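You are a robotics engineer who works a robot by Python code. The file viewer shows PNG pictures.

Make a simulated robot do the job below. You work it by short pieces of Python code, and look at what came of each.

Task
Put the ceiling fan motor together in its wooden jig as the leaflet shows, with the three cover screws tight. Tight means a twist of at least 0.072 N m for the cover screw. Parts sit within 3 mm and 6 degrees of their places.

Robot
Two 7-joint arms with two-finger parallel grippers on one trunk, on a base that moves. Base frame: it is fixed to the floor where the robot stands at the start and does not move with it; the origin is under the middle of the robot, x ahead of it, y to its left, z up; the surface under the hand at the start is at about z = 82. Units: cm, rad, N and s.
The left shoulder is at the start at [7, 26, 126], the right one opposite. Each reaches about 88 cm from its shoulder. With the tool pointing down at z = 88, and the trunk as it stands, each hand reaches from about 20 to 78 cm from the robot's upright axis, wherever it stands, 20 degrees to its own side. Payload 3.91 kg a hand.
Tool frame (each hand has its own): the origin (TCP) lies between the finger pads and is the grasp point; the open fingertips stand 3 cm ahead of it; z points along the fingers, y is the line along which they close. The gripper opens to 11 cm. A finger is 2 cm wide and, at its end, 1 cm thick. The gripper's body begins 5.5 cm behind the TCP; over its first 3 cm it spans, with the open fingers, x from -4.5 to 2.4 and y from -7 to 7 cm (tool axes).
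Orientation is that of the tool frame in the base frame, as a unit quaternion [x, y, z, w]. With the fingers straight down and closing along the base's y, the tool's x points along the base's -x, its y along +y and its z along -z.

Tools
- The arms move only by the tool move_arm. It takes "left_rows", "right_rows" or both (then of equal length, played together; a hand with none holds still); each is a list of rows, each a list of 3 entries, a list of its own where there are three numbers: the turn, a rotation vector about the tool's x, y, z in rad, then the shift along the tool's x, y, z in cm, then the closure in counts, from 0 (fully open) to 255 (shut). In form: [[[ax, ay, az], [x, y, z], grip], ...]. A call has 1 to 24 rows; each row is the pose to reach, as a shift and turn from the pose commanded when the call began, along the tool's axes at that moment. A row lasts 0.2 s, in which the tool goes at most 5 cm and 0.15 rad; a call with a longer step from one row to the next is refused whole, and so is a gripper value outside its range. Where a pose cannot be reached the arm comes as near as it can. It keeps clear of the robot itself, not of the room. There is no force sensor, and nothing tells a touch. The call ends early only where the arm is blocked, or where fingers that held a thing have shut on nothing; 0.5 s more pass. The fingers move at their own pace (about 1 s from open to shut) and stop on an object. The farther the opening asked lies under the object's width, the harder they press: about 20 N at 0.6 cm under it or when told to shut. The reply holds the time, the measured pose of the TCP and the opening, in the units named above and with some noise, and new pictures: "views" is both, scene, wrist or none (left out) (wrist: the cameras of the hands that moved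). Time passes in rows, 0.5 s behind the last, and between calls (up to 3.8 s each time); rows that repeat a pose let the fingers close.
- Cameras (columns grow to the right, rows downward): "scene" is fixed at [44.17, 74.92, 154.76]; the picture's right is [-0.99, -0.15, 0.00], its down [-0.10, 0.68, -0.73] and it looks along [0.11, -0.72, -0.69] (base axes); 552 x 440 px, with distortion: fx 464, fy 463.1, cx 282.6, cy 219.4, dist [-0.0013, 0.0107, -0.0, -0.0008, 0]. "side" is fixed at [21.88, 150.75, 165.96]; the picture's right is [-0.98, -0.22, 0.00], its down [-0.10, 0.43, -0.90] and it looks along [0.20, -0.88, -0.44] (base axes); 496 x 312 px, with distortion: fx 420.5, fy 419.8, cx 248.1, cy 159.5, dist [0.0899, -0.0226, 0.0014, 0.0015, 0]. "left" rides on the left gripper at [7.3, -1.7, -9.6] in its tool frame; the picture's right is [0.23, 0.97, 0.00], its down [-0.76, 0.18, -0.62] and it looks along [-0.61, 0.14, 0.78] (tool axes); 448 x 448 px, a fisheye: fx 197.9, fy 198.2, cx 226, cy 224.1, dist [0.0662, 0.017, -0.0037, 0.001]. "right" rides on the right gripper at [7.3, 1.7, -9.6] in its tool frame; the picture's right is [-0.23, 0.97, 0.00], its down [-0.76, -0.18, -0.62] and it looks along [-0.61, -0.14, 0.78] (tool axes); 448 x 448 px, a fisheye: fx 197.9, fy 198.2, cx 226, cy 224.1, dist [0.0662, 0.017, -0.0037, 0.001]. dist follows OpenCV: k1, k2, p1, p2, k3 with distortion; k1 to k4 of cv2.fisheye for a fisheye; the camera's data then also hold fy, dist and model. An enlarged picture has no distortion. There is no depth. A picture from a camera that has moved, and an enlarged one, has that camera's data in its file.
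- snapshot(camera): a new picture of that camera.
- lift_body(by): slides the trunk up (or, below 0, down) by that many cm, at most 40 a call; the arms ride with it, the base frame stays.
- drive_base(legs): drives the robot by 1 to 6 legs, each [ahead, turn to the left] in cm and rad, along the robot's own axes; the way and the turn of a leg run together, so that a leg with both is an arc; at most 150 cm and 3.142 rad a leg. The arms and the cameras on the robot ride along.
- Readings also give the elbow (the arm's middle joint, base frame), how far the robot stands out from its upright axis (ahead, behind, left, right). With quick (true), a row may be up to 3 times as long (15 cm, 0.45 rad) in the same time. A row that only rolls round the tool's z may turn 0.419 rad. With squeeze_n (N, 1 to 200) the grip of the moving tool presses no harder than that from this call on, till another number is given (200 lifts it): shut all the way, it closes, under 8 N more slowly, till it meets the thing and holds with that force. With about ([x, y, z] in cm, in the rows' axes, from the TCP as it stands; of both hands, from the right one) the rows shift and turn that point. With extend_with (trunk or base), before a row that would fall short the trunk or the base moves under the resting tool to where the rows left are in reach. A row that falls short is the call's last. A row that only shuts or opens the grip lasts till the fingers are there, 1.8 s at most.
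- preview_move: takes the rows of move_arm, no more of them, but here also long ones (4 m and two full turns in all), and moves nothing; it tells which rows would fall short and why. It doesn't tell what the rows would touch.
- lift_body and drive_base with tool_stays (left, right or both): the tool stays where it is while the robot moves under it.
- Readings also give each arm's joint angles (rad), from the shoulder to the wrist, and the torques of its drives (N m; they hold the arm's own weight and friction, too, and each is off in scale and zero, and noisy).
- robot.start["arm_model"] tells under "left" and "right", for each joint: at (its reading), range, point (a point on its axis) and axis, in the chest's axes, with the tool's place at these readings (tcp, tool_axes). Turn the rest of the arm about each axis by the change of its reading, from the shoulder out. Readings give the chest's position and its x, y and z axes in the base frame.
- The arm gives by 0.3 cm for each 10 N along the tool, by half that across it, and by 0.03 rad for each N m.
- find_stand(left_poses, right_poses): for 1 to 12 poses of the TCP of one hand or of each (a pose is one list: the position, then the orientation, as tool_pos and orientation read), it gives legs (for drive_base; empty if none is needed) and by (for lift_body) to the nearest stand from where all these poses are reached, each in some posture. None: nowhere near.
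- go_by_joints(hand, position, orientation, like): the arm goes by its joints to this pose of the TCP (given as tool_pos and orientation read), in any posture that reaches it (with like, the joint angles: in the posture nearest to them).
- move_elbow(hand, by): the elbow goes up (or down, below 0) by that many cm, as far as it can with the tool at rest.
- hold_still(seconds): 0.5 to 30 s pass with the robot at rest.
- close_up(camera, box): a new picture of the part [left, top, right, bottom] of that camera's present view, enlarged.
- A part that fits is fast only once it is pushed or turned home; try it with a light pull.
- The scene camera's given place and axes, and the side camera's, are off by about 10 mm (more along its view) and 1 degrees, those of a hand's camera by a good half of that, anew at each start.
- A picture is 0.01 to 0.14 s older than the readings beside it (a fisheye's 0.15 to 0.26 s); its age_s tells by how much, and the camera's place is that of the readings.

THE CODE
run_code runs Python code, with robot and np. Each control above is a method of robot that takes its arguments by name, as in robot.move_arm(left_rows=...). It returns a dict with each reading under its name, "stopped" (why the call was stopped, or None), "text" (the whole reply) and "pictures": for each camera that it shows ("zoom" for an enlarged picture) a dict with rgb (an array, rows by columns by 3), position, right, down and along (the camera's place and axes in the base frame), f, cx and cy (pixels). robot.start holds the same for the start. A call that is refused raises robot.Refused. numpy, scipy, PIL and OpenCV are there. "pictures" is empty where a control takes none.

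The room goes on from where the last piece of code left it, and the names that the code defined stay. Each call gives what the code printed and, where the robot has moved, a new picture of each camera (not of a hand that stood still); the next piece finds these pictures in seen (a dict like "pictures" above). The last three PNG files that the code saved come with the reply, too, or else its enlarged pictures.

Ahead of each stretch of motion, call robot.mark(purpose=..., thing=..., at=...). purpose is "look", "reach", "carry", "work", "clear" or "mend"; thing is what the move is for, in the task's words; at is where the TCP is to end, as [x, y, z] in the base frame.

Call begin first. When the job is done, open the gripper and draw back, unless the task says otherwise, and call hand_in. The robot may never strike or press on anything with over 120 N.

Request:
begin()

```text
The code runs in /workdir/runs/start0.
clock: 0.0
left_tool_pos: [36.48, 12.88, 109.29]
left_orientation: [-0.001, 1.0, -0.001, -0.001]
left_opening: 10.98
left_joint angles: [2.063, 0.337, -1.778, 2.377, -1.206, 0.291, -2.665]
left_joint torques: [17.08, 1.31, 5.94, -0.09, -0.04, 0.04, 0.11]
left_elbow: [39.83, 35.71, 142.86]
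right_tool_pos: [42.21, -31.56, 112.37]
right_orientation: [0.001, 1.0, 0.0, 0.0]
right_opening: 11.01
right_joint angles: [-0.585, 2.527, 0.548, 2.238, -0.864, 0.41, 2.934]
right_joint torques: [15.84, 5.34, 5.51, -3.96, -0.02, 0.03, 0.03]
right_elbow: [26.87, -46.47, 150.77]
trunk travel left (down, up): [-77.0, 17.0]
robot x, y, heading: [0.15, -0.28, -0.001]
stands out: [47.4, 28.4, 43.1, 54.5]
chest position: [0.08, 0.01, 125.96]
chest axes: [[1.0, 0.0, -0.0002], [0.0, 1.0, 0.0001], [0.0002, -0.0001, 1.0]]
at 0 s; pictures: scene, right, left, side
```

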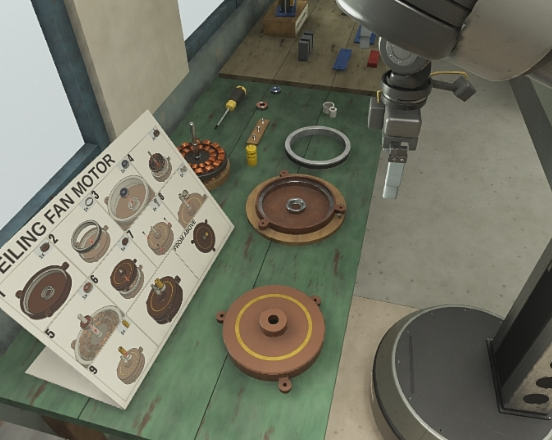

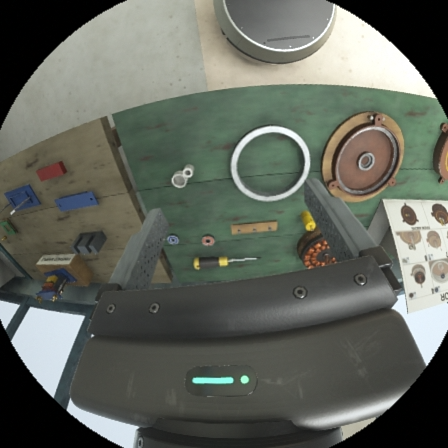

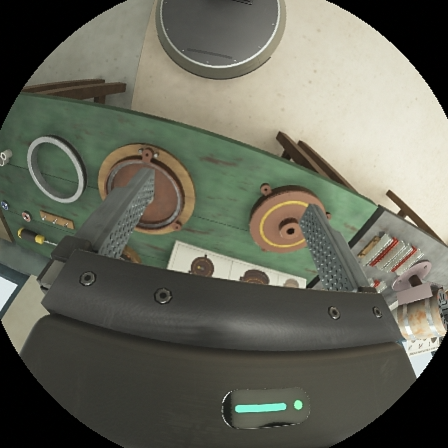

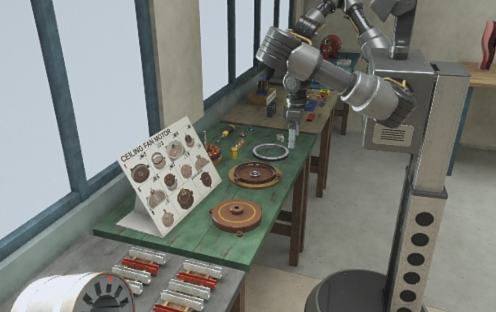

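```python
from PIL import Image
import cv2, json
def save(p,name):
    Image.fromarray(p['rgb']).save(name)
r=robot.close_up(camera='scene',box=[0,110,240,410])
print(r.keys()); p=r['pictures']['zoom']; print({k:(v if k!='rgb' else v.shape) for k,v in p.items()})
save(p,'a.png')
print(robot.start.keys())
print(robot.start['arm_model'])
```

```text
dict_keys(['stopped', 'text', '1.47 times; it has an f, cx and cy of its own', 'pictures'])
{'position': array([ 44.17,  74.92, 154.76]), 'right': array([-0.9885, -0.151 ,  0.    ]), 'down': array([-0.1035,  0.6773, -0.7284]), 'along': array([ 0.11  , -0.72  , -0.6852]), 'f': 683.9, 'cx': 415.5, 'cy': 161.4, 'age_s': 0.109, 'rgb': (443, 552, 3)}
dict_keys(['stopped', 'text', 'clock', 'left_tool_pos', 'left_orientation', 'left_opening', 'left_joint angles', 'left_joint torques', 'left_elbow', 'right_tool_pos', 'right_orientation', 'right_opening', 'right_joint angles', 'right_joint torques', 'right_elbow', 'trunk travel left (down, up)', 'robot x, y, heading', 'stands out', 'chest position', 'chest axes', 'pictures', 'arm_model'])
{'left': {'at': [2.06315, 0.33702, -1.77849, 2.37784, -1.2055, 0.29164, -2.66512], 'range': [[-1.15192, 2.96706], [-0.40143, 2.56563], [-2.56563, 2.56563], [0.03491, 2.51327], [-1.46608, 1.46608], [-2.00713, 2.00713], [-3.00197, 3.00197]], 'point': [[6.98, 18.79, 0.01], [6.98, 26.03, 0.01], [16.42, 29.78, 5.07], [39.63, 35.68, 16.8], [34.48, 13.95, 9.76], [36.46, 12.93, 2.33], [36.47, 12.93, -3.17]], 'axis': [[0.0, -1.0, 0.0001], [-0.4729, 0.0001, 0.8811], [-0.8316, -0.3307, -0.4463], [0.4027, 0.1945, -0.8944], [-0.8515, 0.4382, -0.288], [0.4576, 0.8892, -0.0001], [-0.0005, 0.0003, 1.0]], 'slides': [False, False, False, False, False, False, False], 'tcp': [36.47, 12.92, -16.67], 'tool_axes': [[-1.0, -0.0012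, -0.0005], [-0.0012, 1.0, -0.0003], [0.0005, -0.0003, -1.0]]}, 'right': {'at': [-0.58486, 2.52724, 0.54838, 2.23769, -0.86464, 0.41033, 2.9339], 'range': [[-1.15192, 2.96706], [-0.40143, 2.56563], [-2.56563, 2.56563], [0.03491, 2.51327], [-1.46608, 1.46608], [-2.00713, 2.00713], [-3.00197, 3.00197]], 'point': [[6.98, -18.77, 0.01], [6.98, -26.0, 0.01], [12.1, -32.55, 7.75], [26.77, -46.49, 25.11], [39.08, -31.04, 12.55], [42.1, -31.68, 5.44], [42.11, -31.68, -0.06]], 'axis': [[0.0, -1.0, 0.0001], [-0.8339, 0.0, 0.5519], [0.451, -0.5763, 0.6815], [-0.1632, 0.6974, 0.6978], [0.8972, -0.1894, 0.3991], [0.2064, 0.9785, 0.0003], [0.0002, 0.0002, -1.0]], 'slides': [False, False, False, False, False, False, False], 'tcp': [42.11, -31.67, -13.56], 'tool_axes': [[-1.0, 0.0002, -0.0002], [0.0002, 1.0, 0.0002], [0.0002, 0.0002, -1.0]]}}
at 0 s; pictures: a.png
```

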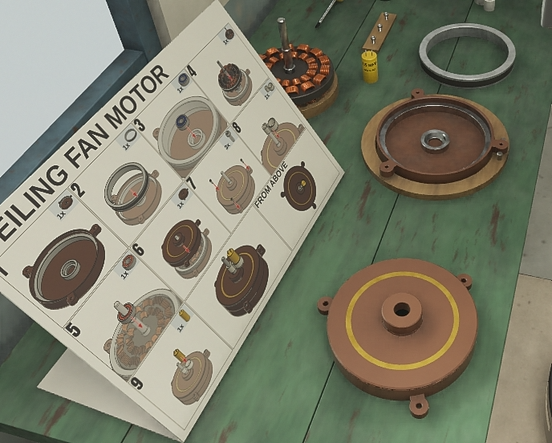

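```python
def zoom(cam,box,name=None):
    r=robot.close_up(camera=cam,box=box); p=r['pictures']['zoom']
    if name: save(p,name)
    return p
def ray(p,u,v):
    # general: pinhole zoom pics or distorted/fisheye
    f=p['f']; fy=p.get('fy',f); 
    K=np.array([[f,0,p['cx']],[0,fy,p['cy']],[0,0,1.]])
    pt=np.array([[[u,v]]],float)
    if 'dist' in p and p['dist'] is not None:
        d=np.array(p['dist'],float)
        if len(d)==4: xy=cv2.fisheye.undistortPoints(pt,K,d)[0,0]
        else: xy=cv2.undistortPoints(pt,K,d)[0,0]
    else: xy=np.array([(u-p['cx'])/f,(v-p['cy'])/fy])
    d=np.array(p['right'])*xy[0]+np.array(p['down'])*xy[1]+np.array(p['along'])
    return np.array(p['position'],float),d/np.linalg.norm(d)
def hit(p,u,v,z):
    o,d=ray(p,u,v); return o+d*(z-o[2])/d[2]
def proj(p,X):
    X=np.atleast_2d(np.array(X,float))-np.array(p['position'])
    c=np.stack([X@np.array(p['right']),X@np.array(p['down']),X@np.array(p['along'])],1)
    f=p['f']; fy=p.get('fy',f)
    if 'dist' in p and p['dist'] is not None:
        d=np.array(p['dist'],float)
        if len(d)==4:
            r=np.hypot(c[:,0],c[:,1]); th=np.arctan2(r,c[:,2])
            td=th*(1+d[0]*th**2+d[1]*th**4+d[2]*th**6+d[3]*th**8)
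            s=td/np.maximum(r,1e-9)
            return np.stack([f*c[:,0]*s+p['cx'],fy*c[:,1]*s+p['cy']],1)
        K=np.array([[f,0,p['cx']],[0,fy,p['cy']],[0,0,1.]])
        return cv2.projectPoints(c,np.zeros(3),np.zeros(3),K,d)[0][:,0]
    return np.stack([f*c[:,0]/c[:,2]+p['cx'],fy*c[:,1]/c[:,2]+p['cy']],1)
S0=robot.start['pictures']
print({k:(v if k!='rgb' else v.shape) for k,v in S0['left'].items()})
# mosaic of the leaflet at 6x
tiles=[]
for y0 in range(105,415,62):
    for x0 in range(0,240,78):
        p=zoom('scene',[x0,y0,x0+90,min(y0+72,440)])
        tiles.append(p)
print(len(tiles),{k:(v if k!='rgb' else v.shape) for k,v in tiles[0].items()},{k:(v if k!='rgb' else v.shape) for k,v in tiles[5].items()})
```

```text
{'position': array([ 29.16,  11.11, 118.83]), 'right': array([-2.288e-01,  9.735e-01,  2.000e-04]), 'down': array([0.7611, 0.1788, 0.6235]), 'along': array([ 0.6069,  0.1428, -0.7819]), 'f': 197.9, 'cx': 226.0, 'cy': 224.1, 'fy': 198.2, 'dist': array([ 0.0662,  0.017 , -0.0037,  0.001 ]), 'model': 'fisheye', 'age_s': 0.174, 'rgb': (448, 448, 3)}
20 {'position': array([ 44.17,  74.92, 154.76]), 'right': array([-0.9885, -0.151 ,  0.    ]), 'down': array([-0.1035,  0.6773, -0.7284]), 'along': array([ 0.11  , -0.72  , -0.6852]), 'f': 2849.0, 'cx': 1731.2, 'cy': 703.0, 'age_s': 0.109, 'rgb': (443, 552, 3)} {'position': array([ 44.17,  74.92, 154.76]), 'right': array([-0.9885, -0.151 ,  0.    ]), 'down': array([-0.1035,  0.6773, -0.7284]), 'along': array([ 0.11  , -0.72  , -0.6852]), 'f': 2849.0, 'cx': 1254.7, 'cy': 322.0, 'age_s': 0.109, 'rgb': (443, 552, 3)}
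at 0 s; pictures: 020_zoom.png, 021_zoom.png, 022_zoom.png
```

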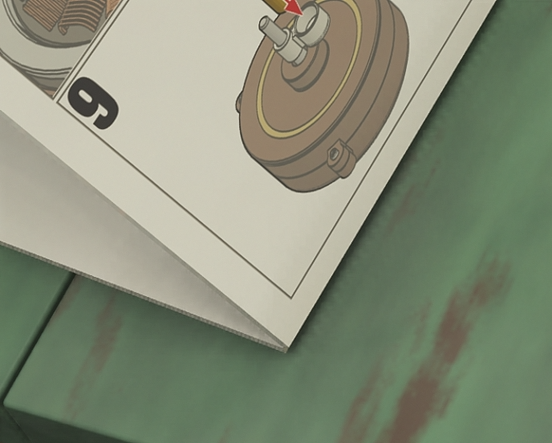

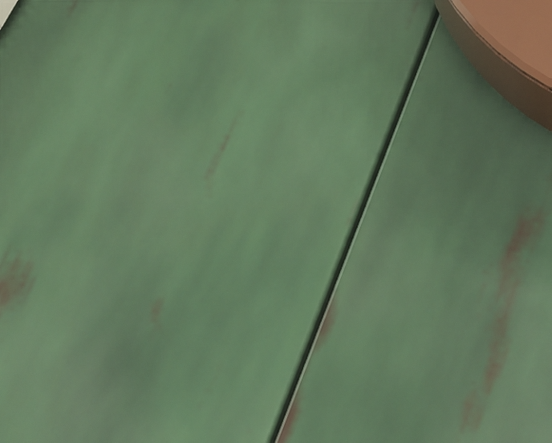

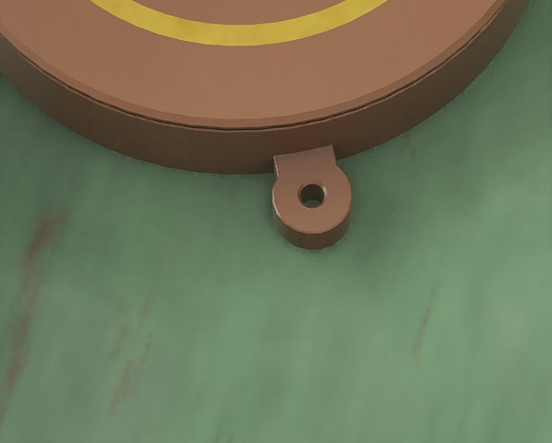

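```python
sc=S0['scene']
A=hit(sc,125,409,82); B=hit(sc,235,228,82); print(A,B,np.linalg.norm(B-A))
e=(B-A)/np.linalg.norm(B-A)
o,d=ray(sc,149,110); t=((B-o)@e)/(d@e); C=o+d*t; print(C,np.linalg.norm(C-B))
up=(C-B); H=np.linalg.norm(up); up/=H; W=np.linalg.norm(B-A)
def mosaic(tiles,P):
    h,w,_=P.shape
    out=np.zeros((h,w,3),np.float32); wt=np.zeros((h,w),np.float32)
    for p in tiles:
        uv=proj(p,P.reshape(-1,3)).reshape(h,w,2).astype(np.float32)
        hh,ww,_=p['rgb'].shape
        m=np.clip(np.minimum(np.minimum(uv[...,0]-1,ww-2-uv[...,0]),np.minimum(uv[...,1]-1,hh-2-uv[...,1])),0,20)
        im=cv2.remap(p['rgb'],uv[...,0],uv[...,1],cv2.INTER_CUBIC)
        out+=im*m[...,None]; wt+=m
    return (out/np.maximum(wt,1e-6)[...,None]).clip(0,255).astype(np.uint8)
s=50
uu,vv=np.meshgrid(np.arange(int(W*s))/s,H-np.arange(int(H*s))/s)
P=A+uu[...,None]*e+vv[...,None]*up
leaf=mosaic(tiles,P); print(leaf.shape)
Image.fromarray(leaf).save('leaf.png')
```

```text
[73.98492782 45.92388203 82.        ] [65.98168996  2.86679685 82.        ] 43.79457044618083
[ 8.17092494e+01 -5.65640408e-02  1.08759394e+02] 31.17639073440802
(1558, 2189, 3)
at 0 s; pictures: none, as the robot has not moved
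```

View /workdir/runs/start0/leaf.png

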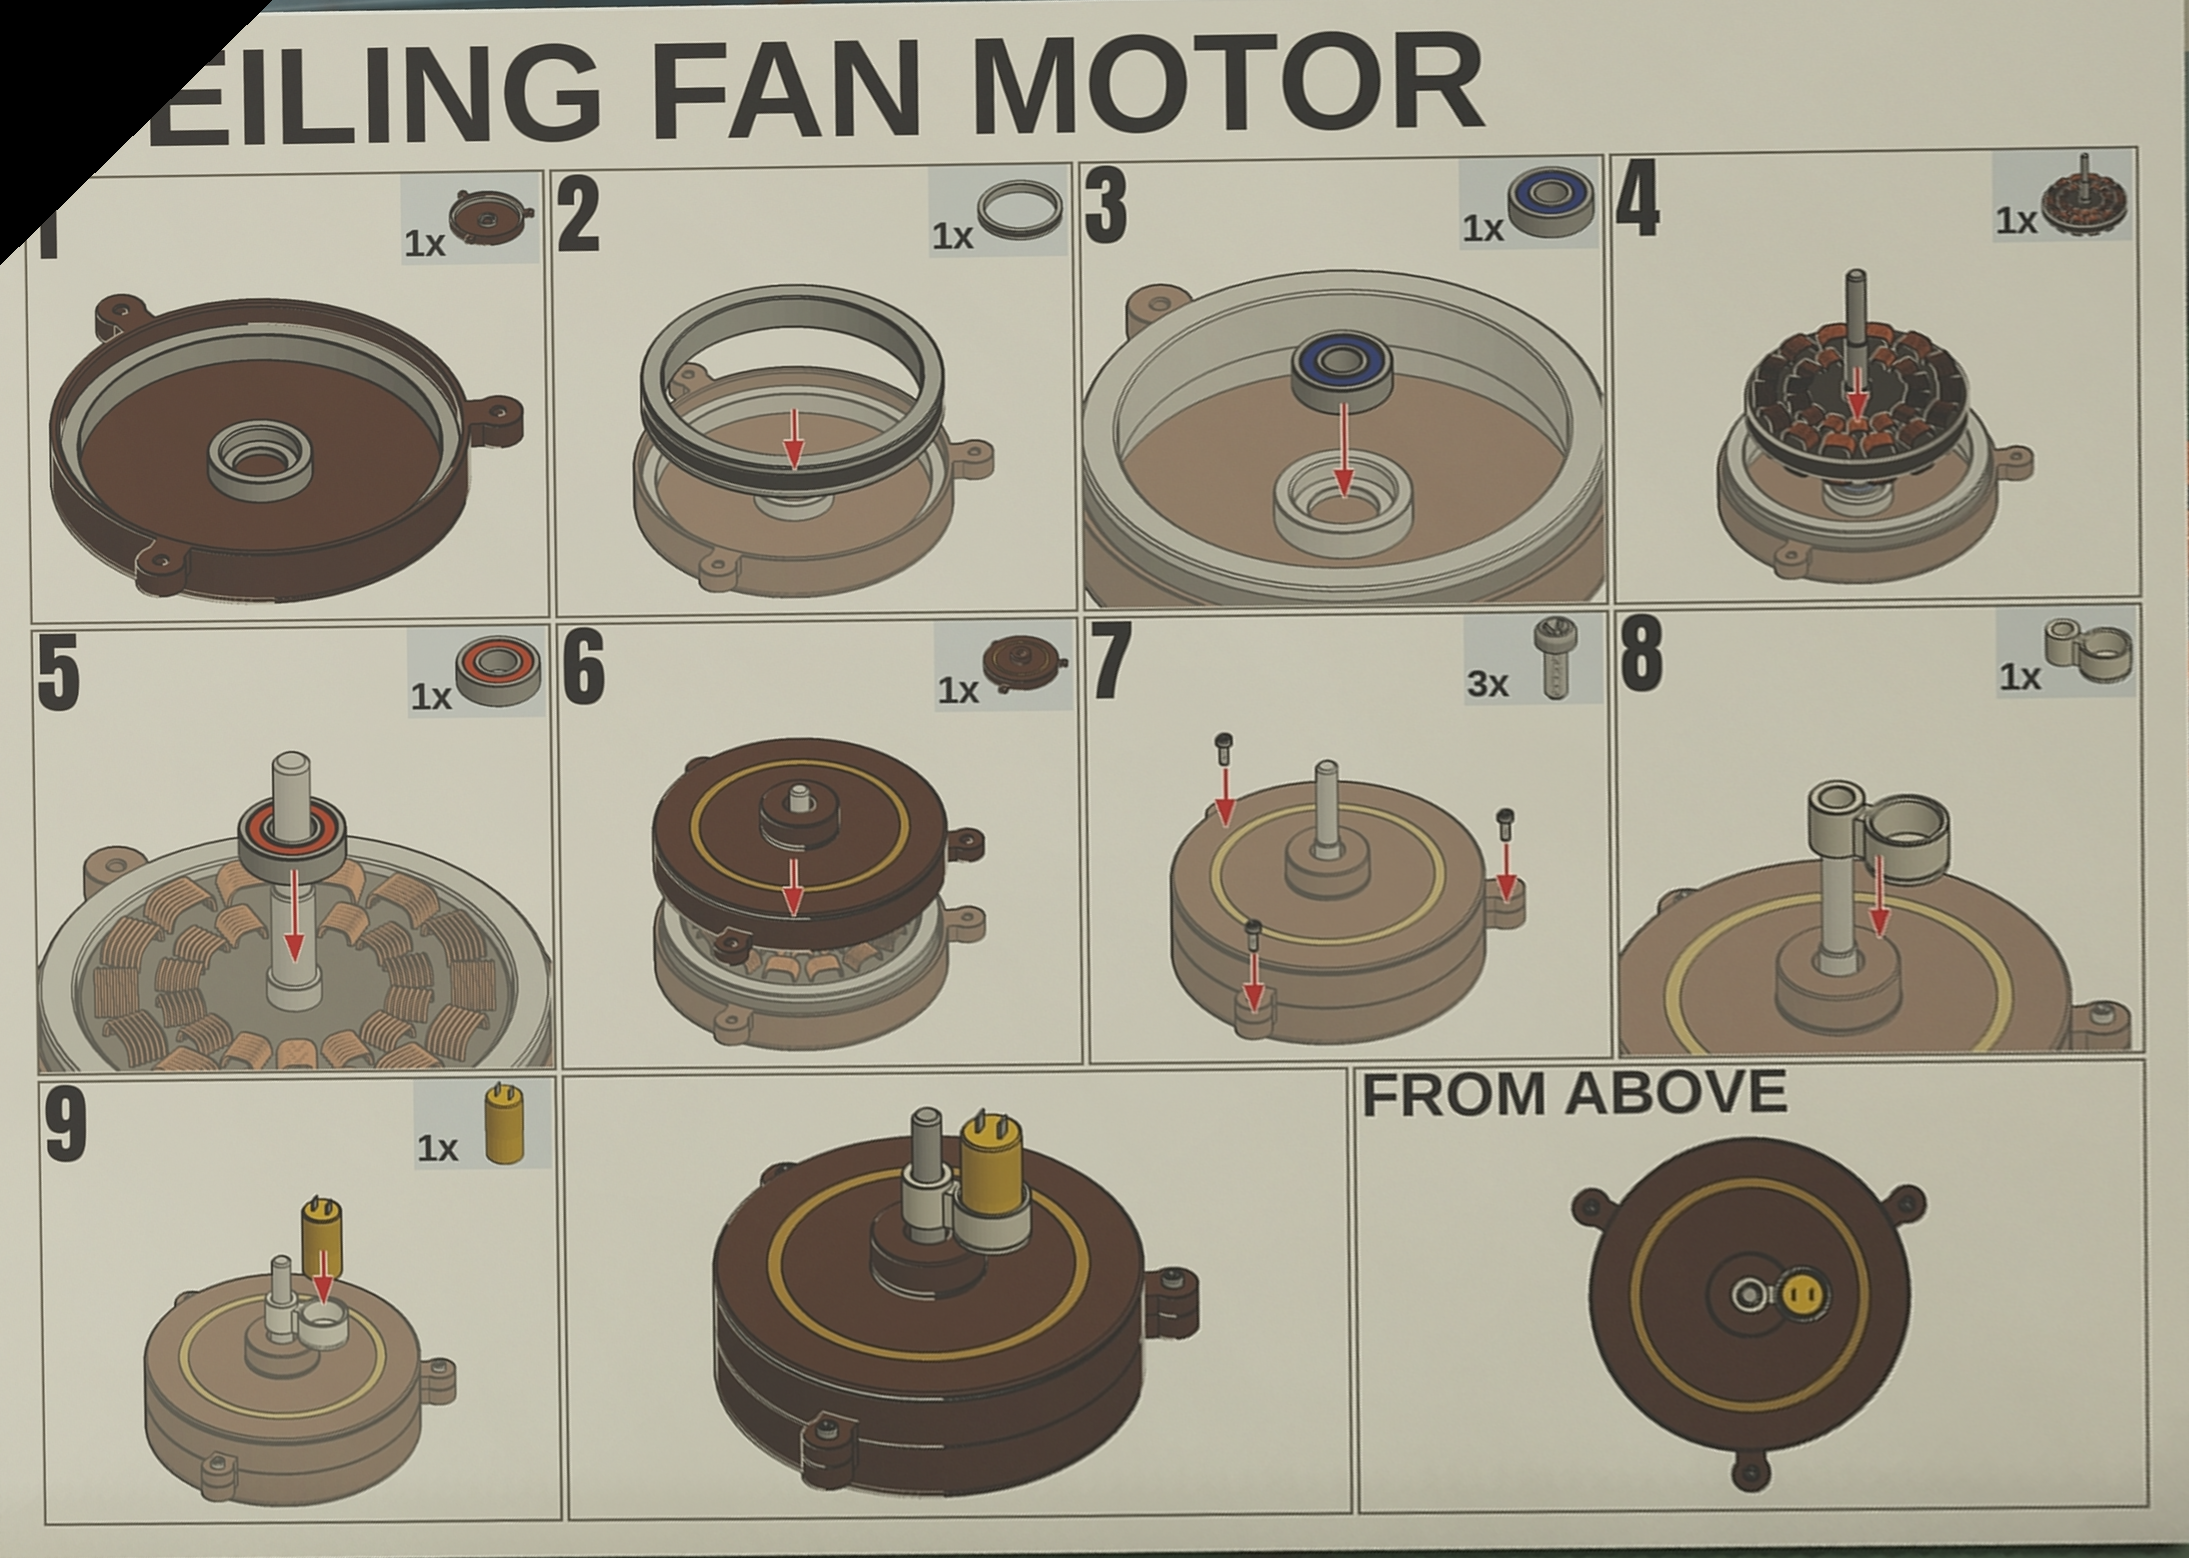

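```python
def zc(cam,cx,cy,w):
    hh={'scene':440/552,'side':312/496}.get(cam,1.0)*w
    return zoom(cam,[cx-w/2,cy-hh/2,cx+w/2,cy+hh/2])
def grid(ps,name,cols=2,scale=1):
    ims=[p['rgb'] if isinstance(p,dict) else p for p in ps]
    if scale!=1: ims=[cv2.resize(i,None,fx=scale,fy=scale,interpolation=cv2.INTER_CUBIC) for i in ims]
    h=max(i.shape[0] for i in ims); w=max(i.shape[1] for i in ims)
    rows=(len(ims)+cols-1)//cols
    out=np.zeros((rows*h,cols*w,3),np.uint8)
    for k,i in enumerate(ims):
        out[(k//cols)*h:(k//cols)*h+i.shape[0],(k%cols)*w:(k%cols)*w+i.shape[1]]=i
    Image.fromarray(out).save(name)
Z={}
Z['s_jig']=zc('scene',296,208,110)
Z['s_stator']=zc('scene',205,155,90)
Z['s_screws']=zc('scene',255,135,90)
Z['s_ring']=zc('scene',318,138,100)
Z['s_driver']=zc('scene',250,105,90)
Z['s_cover']=zc('scene',272,335,150)
grid([Z[k] for k in ['s_jig','s_stator','s_screws','s_ring','s_driver','s_cover']],'a.png',cols=3)
Z['r_jig']=zc('right',364,158,100)
Z['r_ring']=zc('right',270,163,96)
Z['r_clip']=zc('right',183,177,50)
Z['r_bear']=zc('right',190,240,60)
Z['r_screws']=zc('right',255,228,60)
Z['r_driver']=zc('right',226,255,80)
Z['r_stator']=zc('right',315,238,74)
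Z['l_jig']=zc('left',146,188,110)
Z['l_cover']=zc('left',288,218,96)
grid([Z[k] for k in ['r_jig','r_ring','r_clip','r_bear','r_screws','r_driver','r_stator','l_jig','l_cover']],'b.png',cols=3)
for k in Z: print(k,Z[k]['rgb'].shape,Z[k]['f'],Z[k]['cx'],Z[k]['cy'],Z[k]['along'])
```

```text
s_jig (443, 552, 3) 2328.5 208.4 278.7 [ 0.11   -0.72   -0.6852]
s_stator (443, 552, 3) 2845.9 751.5 617.0 [ 0.11   -0.72   -0.6852]
s_screws (443, 552, 3) 2845.9 444.8 740.1 [ 0.11   -0.72   -0.6852]
s_ring (443, 552, 3) 2559.3 80.4 671.2 [ 0.11   -0.72   -0.6852]
s_driver (443, 552, 3) 2845.9 475.5 924.2 [ 0.11   -0.72   -0.6852]
s_cover (443, 552, 3) 1706.6 314.7 -204.6 [ 0.11   -0.72   -0.6852]
r_jig (448, 448, 3) 476.4 -224.3 451.5 [ 0.6073 -0.1418 -0.7818]
r_ring (448, 448, 3) 783.7 21.3 499.7 [ 0.6073 -0.1418 -0.7818]
r_clip (448, 448, 3) 1613.2 594.5 628.6 [ 0.6073 -0.1418 -0.7818]
r_bear (448, 448, 3) 1405.9 490.2 105.3 [ 0.6073 -0.1418 -0.7818]
r_screws (448, 448, 3) 1433.0 6.7 194.5 [ 0.6073 -0.1418 -0.7818]
r_driver (448, 448, 3) 1059.4 223.8 49.9 [ 0.6073 -0.1418 -0.7818]
r_stator (448, 448, 3) 976.0 -261.8 144.7 [ 0.6073 -0.1418 -0.7818]
l_jig (448, 448, 3) 637.3 528.8 367.4 [ 0.6069  0.1428 -0.7819]
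l_cover (448, 448, 3) 818.2 -58.3 252.6 [ 0.6069  0.1428 -0.7819]
at 0 s; pictures: a.png, b.png
```

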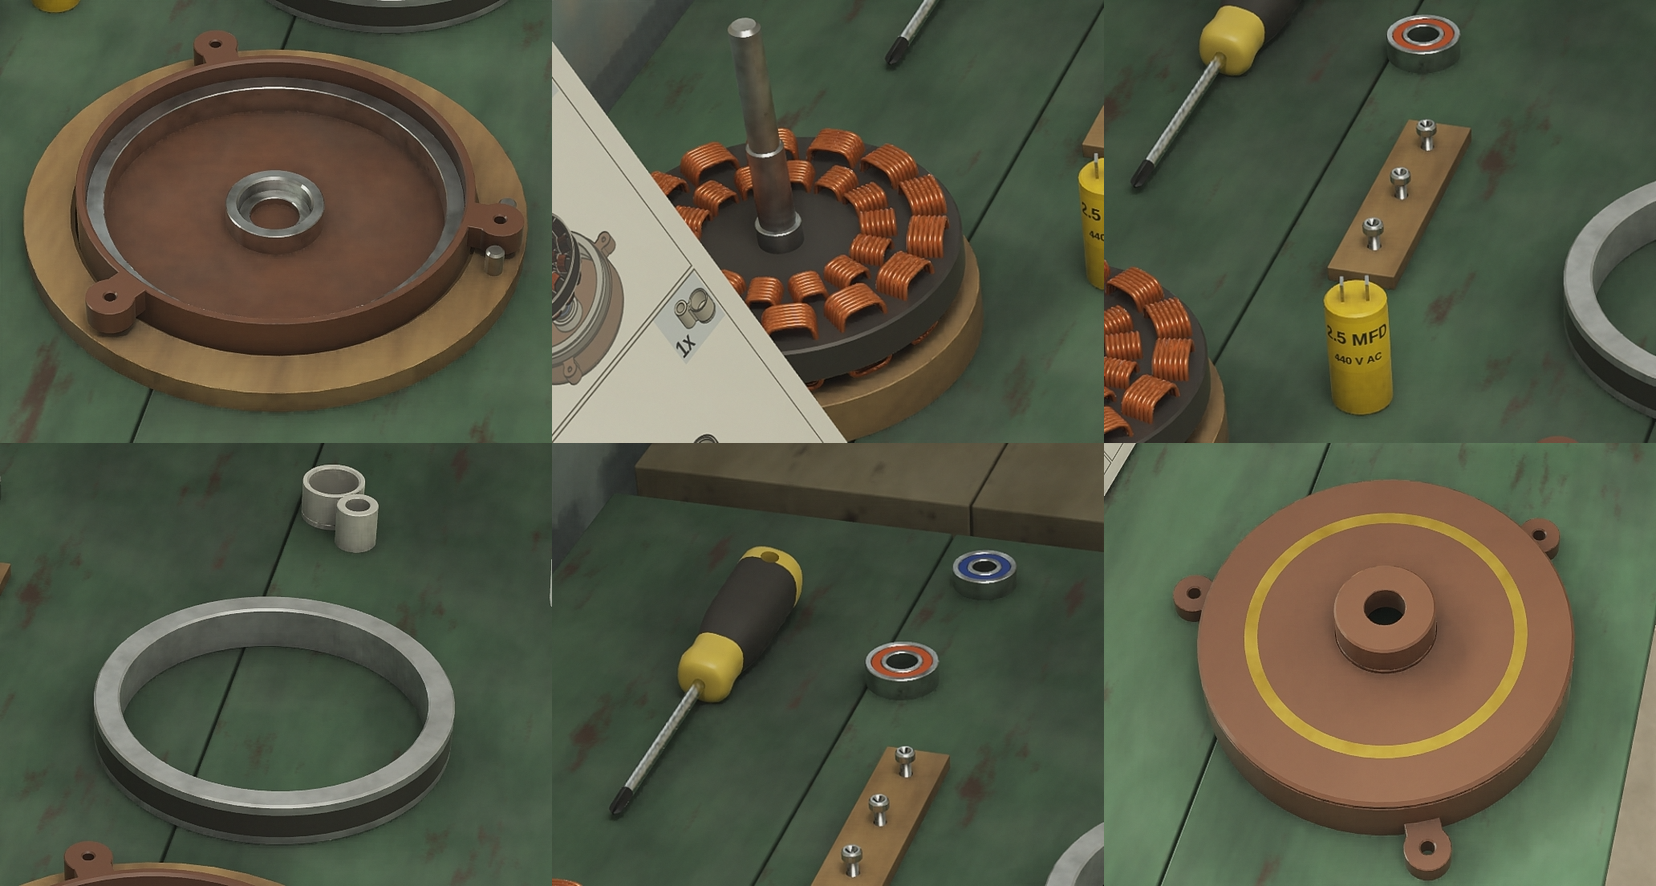

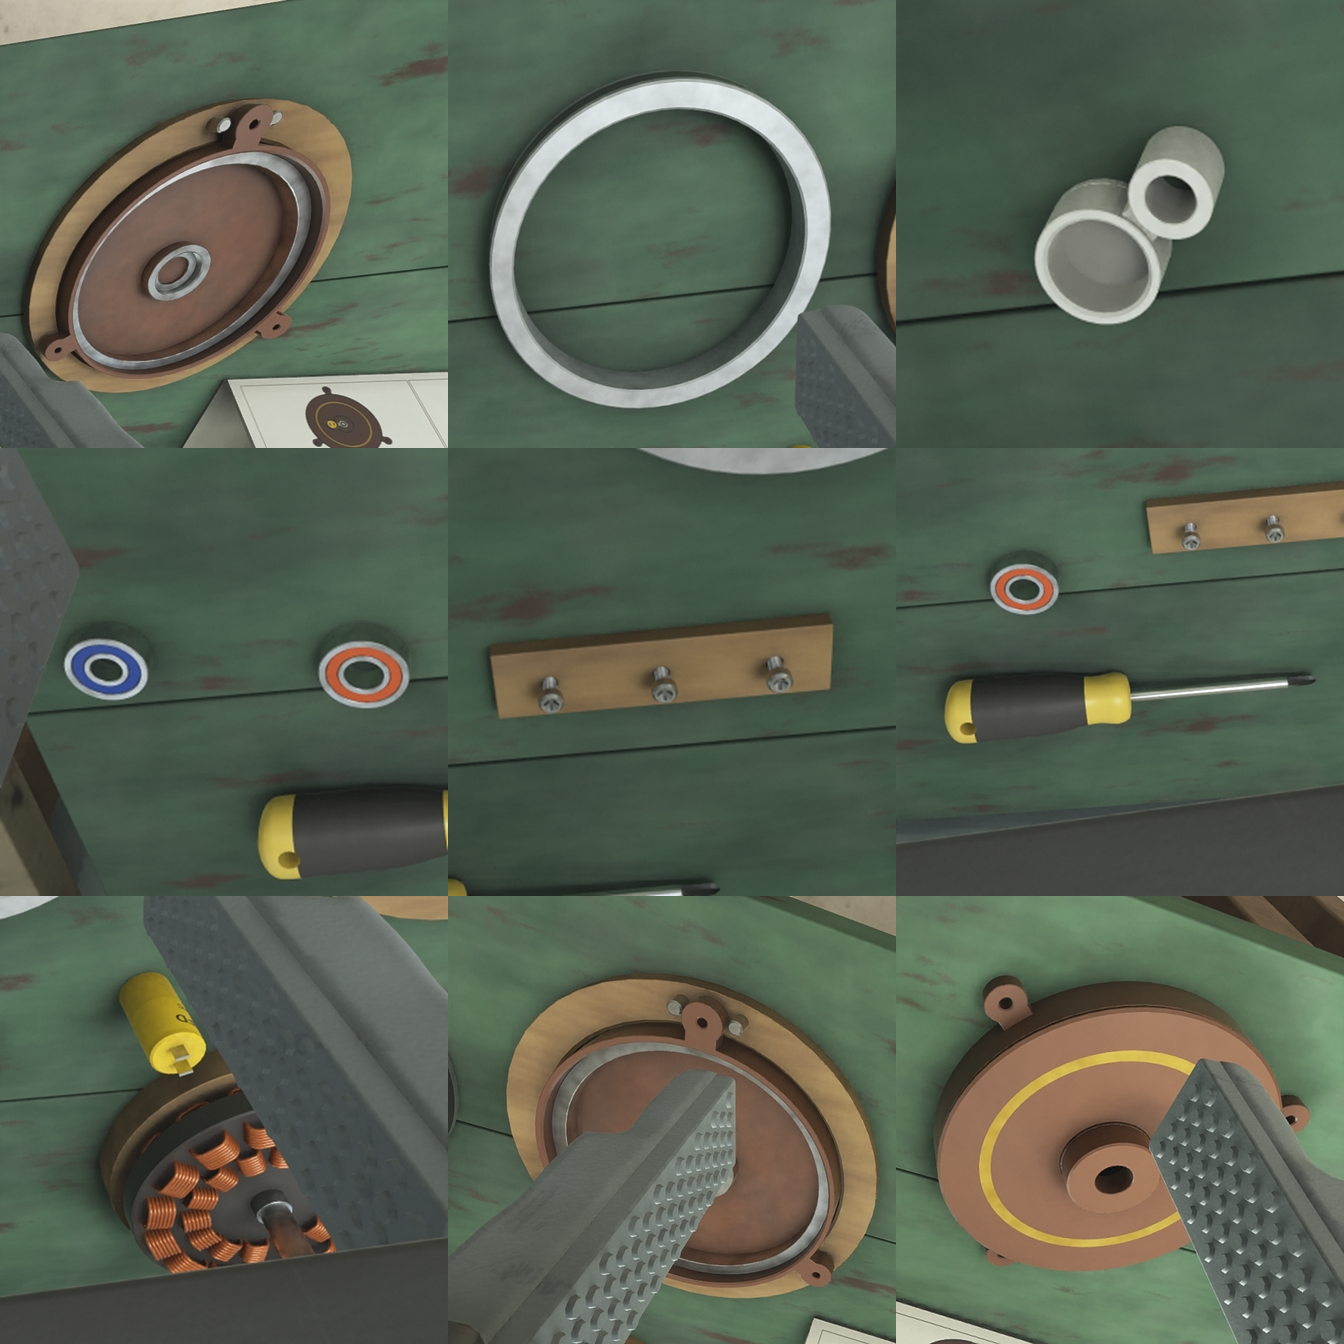

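```python
Z['r_f1']=zc('right',140,245,90)
Z['r_f2']=zc('right',335,215,90)
Z['l_f1']=zc('left',130,205,90)
Z['l_f2']=zc('left',325,240,90)
grid([Z[k] for k in ['r_f1','r_f2','l_f1','l_f2']],'a.png',cols=2,scale=2)
Z['s_hand']=zc('scene',396,165,100)
Z['s_hand2']=zc('scene',415,110,200)
Z['d_hand']=zc('side',294,120,100)
Z['d_jig']=zc('side',255,172,82)
Z['d_ring']=zc('side',258,148,82)
Z['d_stator']=zc('side',222,145,82)
Z['d_cover']=zc('side',238,216,82)
grid([Z[k] for k in ['s_hand','s_hand2','d_hand','d_jig','d_ring','d_stator','d_cover']],'b.png',cols=3)
```

```text
at 0 s; pictures: a.png, b.png
```

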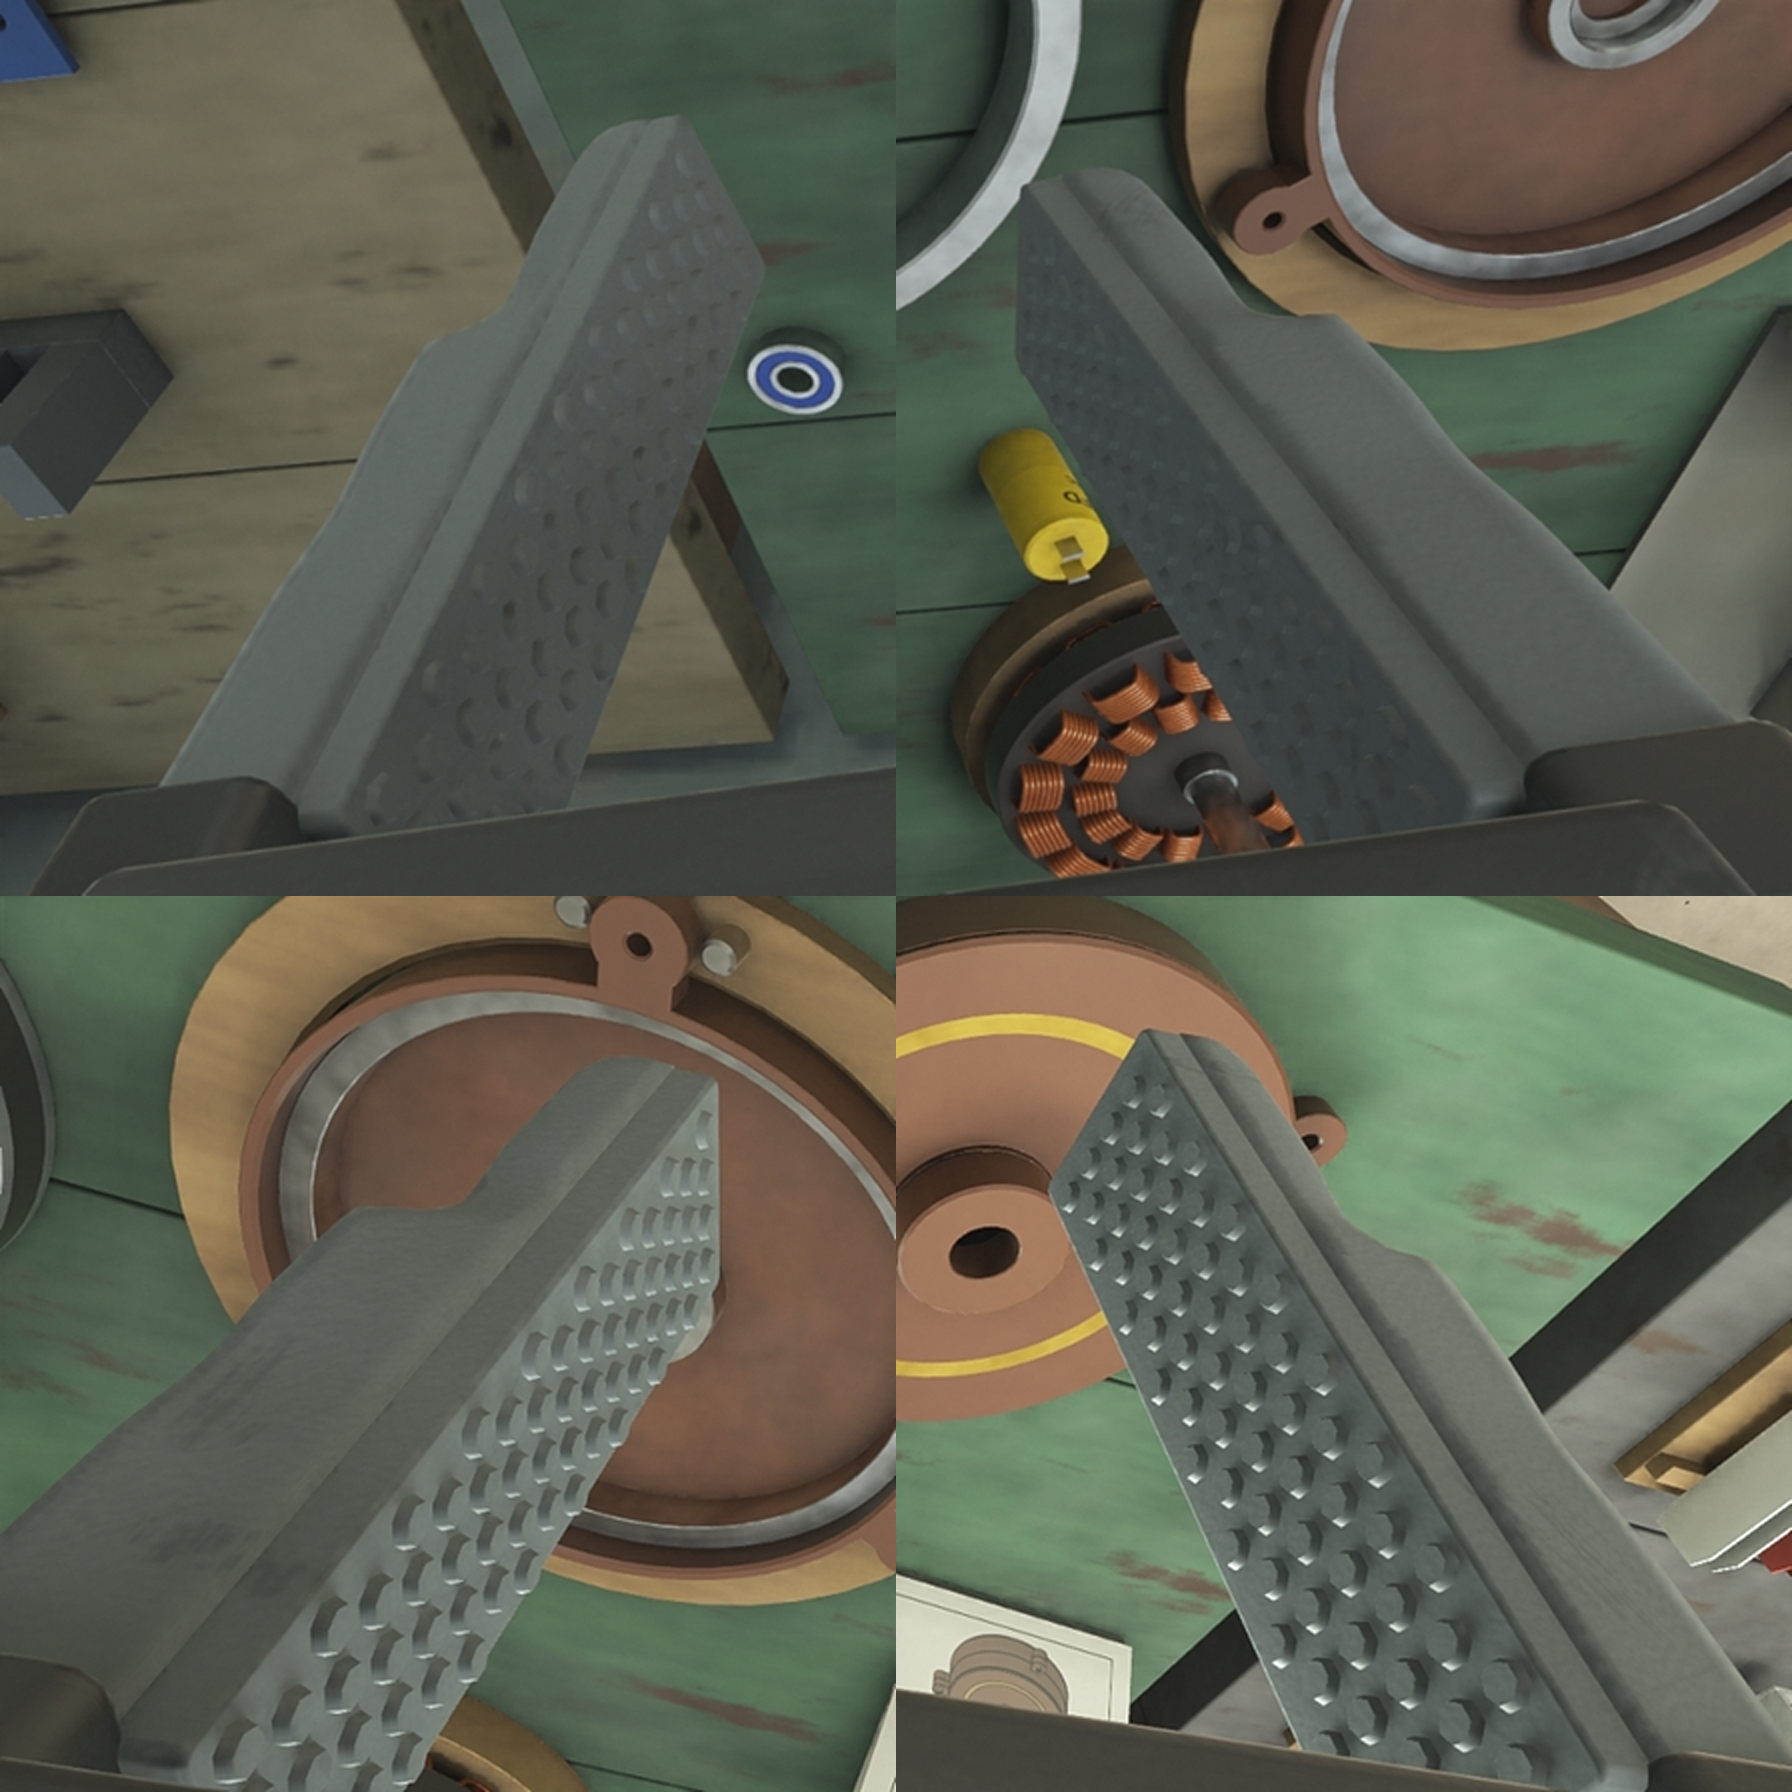

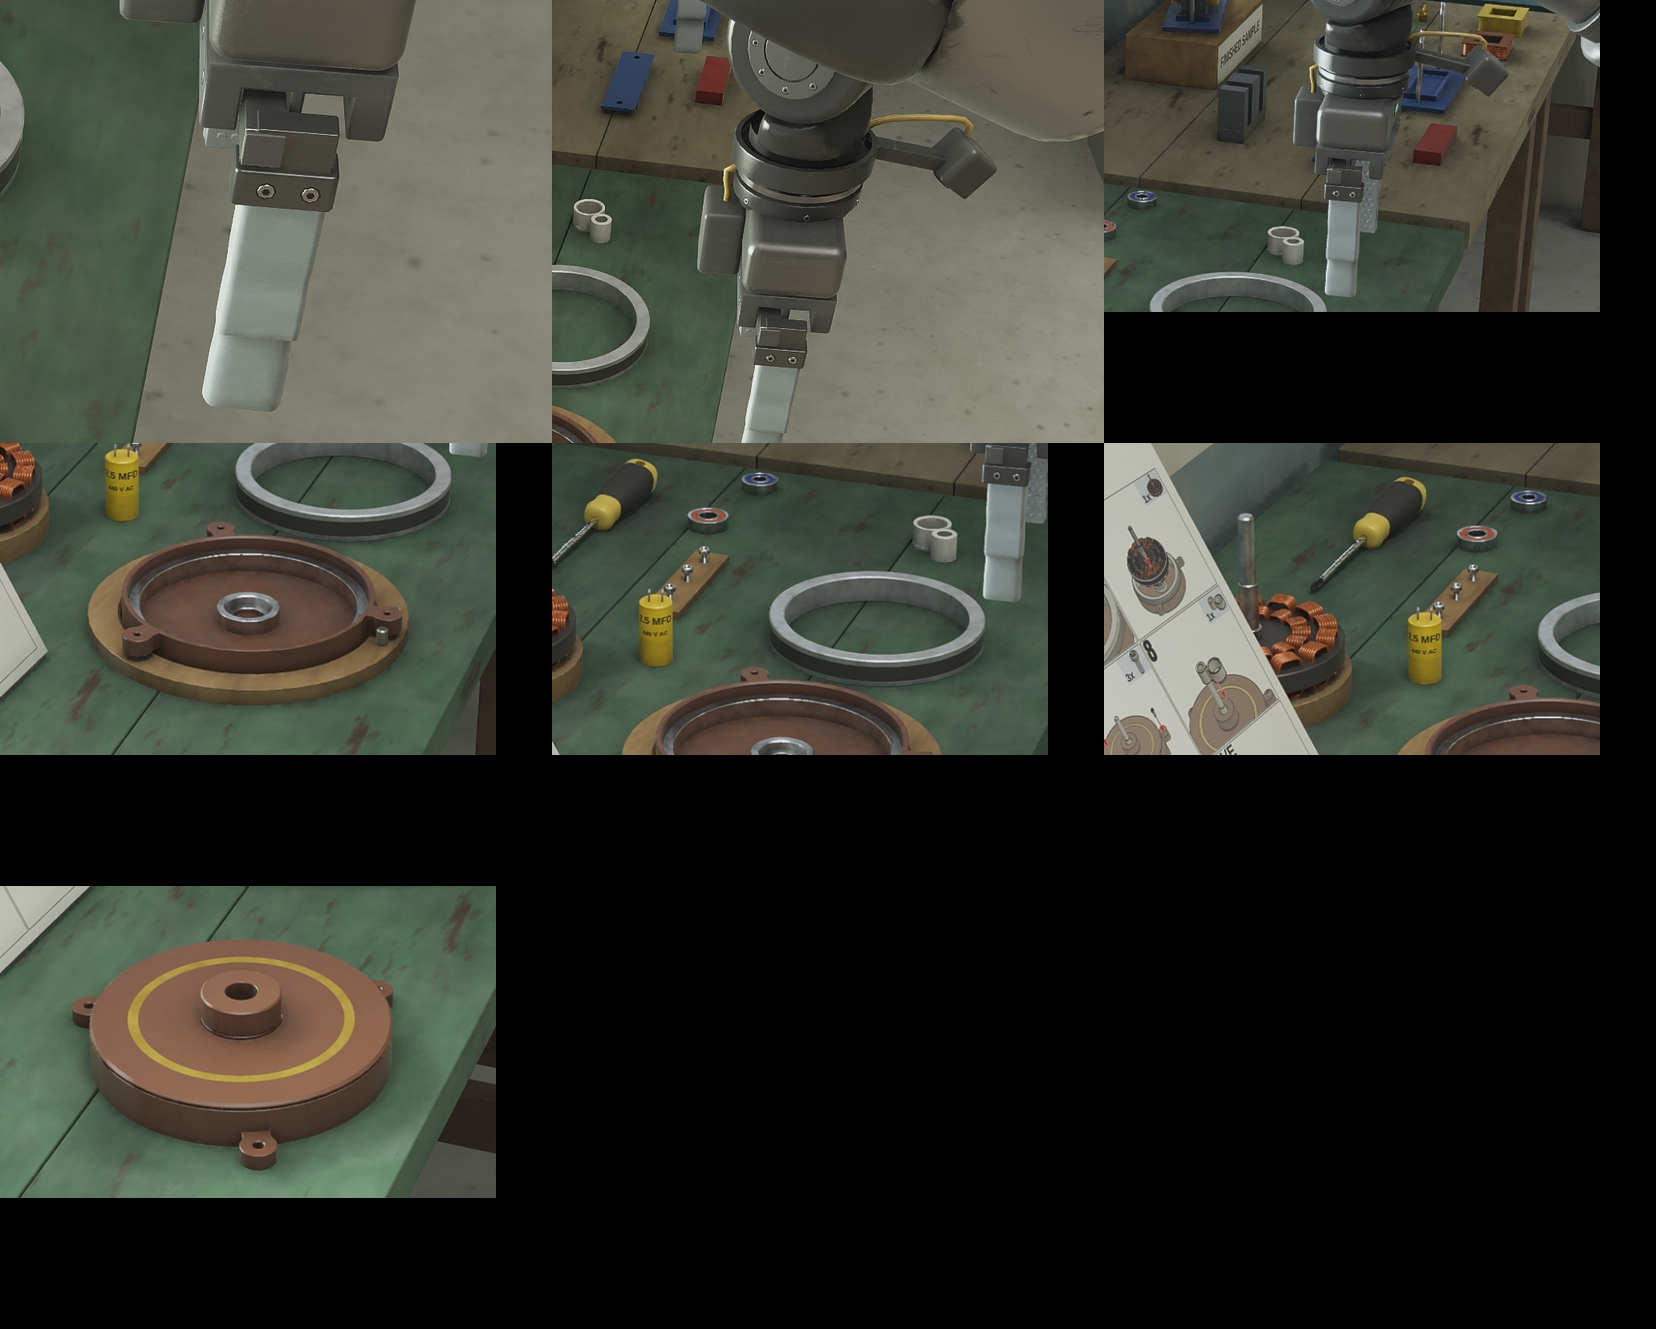

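```python
for k in Z:
    if k[0] in 'lr': print(k,Z[k]['position'],Z[k]['right'],Z[k]['down'])
for i in range(3):
    r=robot.snapshot(camera='right'); print(r.keys(), r['text']); p=r['pictures']['right']; print(p['position'],p['right'],p['down'],p['along'])
print(S0['right']['position'],S0['right']['right'])
print(robot.start['text'])
print([m for m in dir(robot) if not m.startswith('_')])
r=robot.preview_move(right_rows=[[[0,0,0],[0,0,10],0]]); print(r)
```

```text
r_jig [ 34.74 -29.97 122.09] [2.276e-01 9.738e-01 2.000e-04] [ 0.7612 -0.178   0.6236]
r_ring [ 34.74 -29.97 122.09] [2.276e-01 9.738e-01 2.000e-04] [ 0.7612 -0.178   0.6236]
r_clip [ 34.74 -29.97 122.09] [2.276e-01 9.738e-01 2.000e-04] [ 0.7612 -0.178   0.6236]
r_bear [ 34.74 -29.97 122.09] [2.276e-01 9.738e-01 2.000e-04] [ 0.7612 -0.178   0.6236]
r_screws [ 34.74 -29.97 122.09] [2.276e-01 9.738e-01 2.000e-04] [ 0.7612 -0.178   0.6236]
r_driver [ 34.74 -29.97 122.09] [2.276e-01 9.738e-01 2.000e-04] [ 0.7612 -0.178   0.6236]
r_stator [ 34.74 -29.97 122.09] [2.276e-01 9.738e-01 2.000e-04] [ 0.7612 -0.178   0.6236]
l_jig [ 29.16  11.11 118.83] [-2.288e-01  9.735e-01  2.000e-04] [0.7611 0.1788 0.6235]
l_cover [ 29.16  11.11 118.83] [-2.288e-01  9.735e-01  2.000e-04] [0.7611 0.1788 0.6235]
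r_f1 [ 34.74 -29.97 122.09] [2.276e-01 9.738e-01 2.000e-04] [ 0.7612 -0.178   0.6236]
r_f2 [ 34.74 -29.97 122.09] [2.276e-01 9.738e-01 2.000e-04] [ 0.7612 -0.178   0.6236]
l_f1 [ 29.16  11.11 118.83] [-2.288e-01  9.735e-01  2.000e-04] [0.7611 0.1788 0.6235]
l_f2 [ 29.16  11.11 118.83] [-2.288e-01  9.735e-01  2.000e-04] [0.7611 0.1788 0.6235]
dict_keys(['stopped', 'text', 'taken', 'pictures']) taken
[ 34.74 -29.97 122.09] [2.276e-01 9.738e-01 2.000e-04] [ 0.7612 -0.178   0.6236] [ 0.6073 -0.1418 -0.7818]
dict_keys(['stopped', 'text', 'taken', 'pictures']) taken
[ 34.74 -29.97 122.09] [2.276e-01 9.738e-01 2.000e-04] [ 0.7612 -0.178   0.6236] [ 0.6073 -0.1418 -0.7818]
dict_keys(['stopped', 'text', 'taken', 'pictures']) taken
[ 34.74 -29.97 122.09] [2.276e-01 9.738e-01 2.000e-04] [ 0.7612 -0.178   0.6236] [ 0.6073 -0.1418 -0.7818]
[ 34.74 -29.97 122.09] [2.276e-01 9.738e-01 2.000e-04]
clock: 0.0
left_tool_pos: [36.48, 12.88, 109.29]
left_orientation: [-0.001, 1.0, -0.001, -0.001]
left_opening: 10.98
left_joint angles: [2.063, 0.337, -1.778, 2.377, -1.206, 0.291, -2.665]
left_joint torques: [17.08, 1.31, 5.94, -0.09, -0.04, 0.04, 0.11]
left_elbow: [39.83, 35.71, 142.86]
right_tool_pos: [42.21, -31.56, 112.37]
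right_orientation: [0.001, 1.0, 0.0, 0.0]
right_opening: 11.01
right_joint angles: [-0.585, 2.527, 0.548, 2.238, -0.864, 0.41, 2.934]
right_joint torques: [15.84, 5.34, 5.51, -3.96, -0.02, 0.03, 0.03]
right_elbow: [26.87, -46.47, 150.77]
trunk travel left (down, up): [-77.0, 17.0]
robot x, y, heading: [0.15, -0.28, -0.001]
stands out: [47.4, 28.4, 43.1, 54.5]
chest position: [0.08, 0.01, 125.96]
chest axes: [[1.0, 0.0, -0.0002], [0.0, 1.0, 0.0001], [0.0002, -0.0001, 1.0]]
['Refused', 'start']
{'stopped': None, 'text': 'every row is in reach', 'every row is in reach': '', 'pictures': {}}
at 0 s; pictures: scene, side
```

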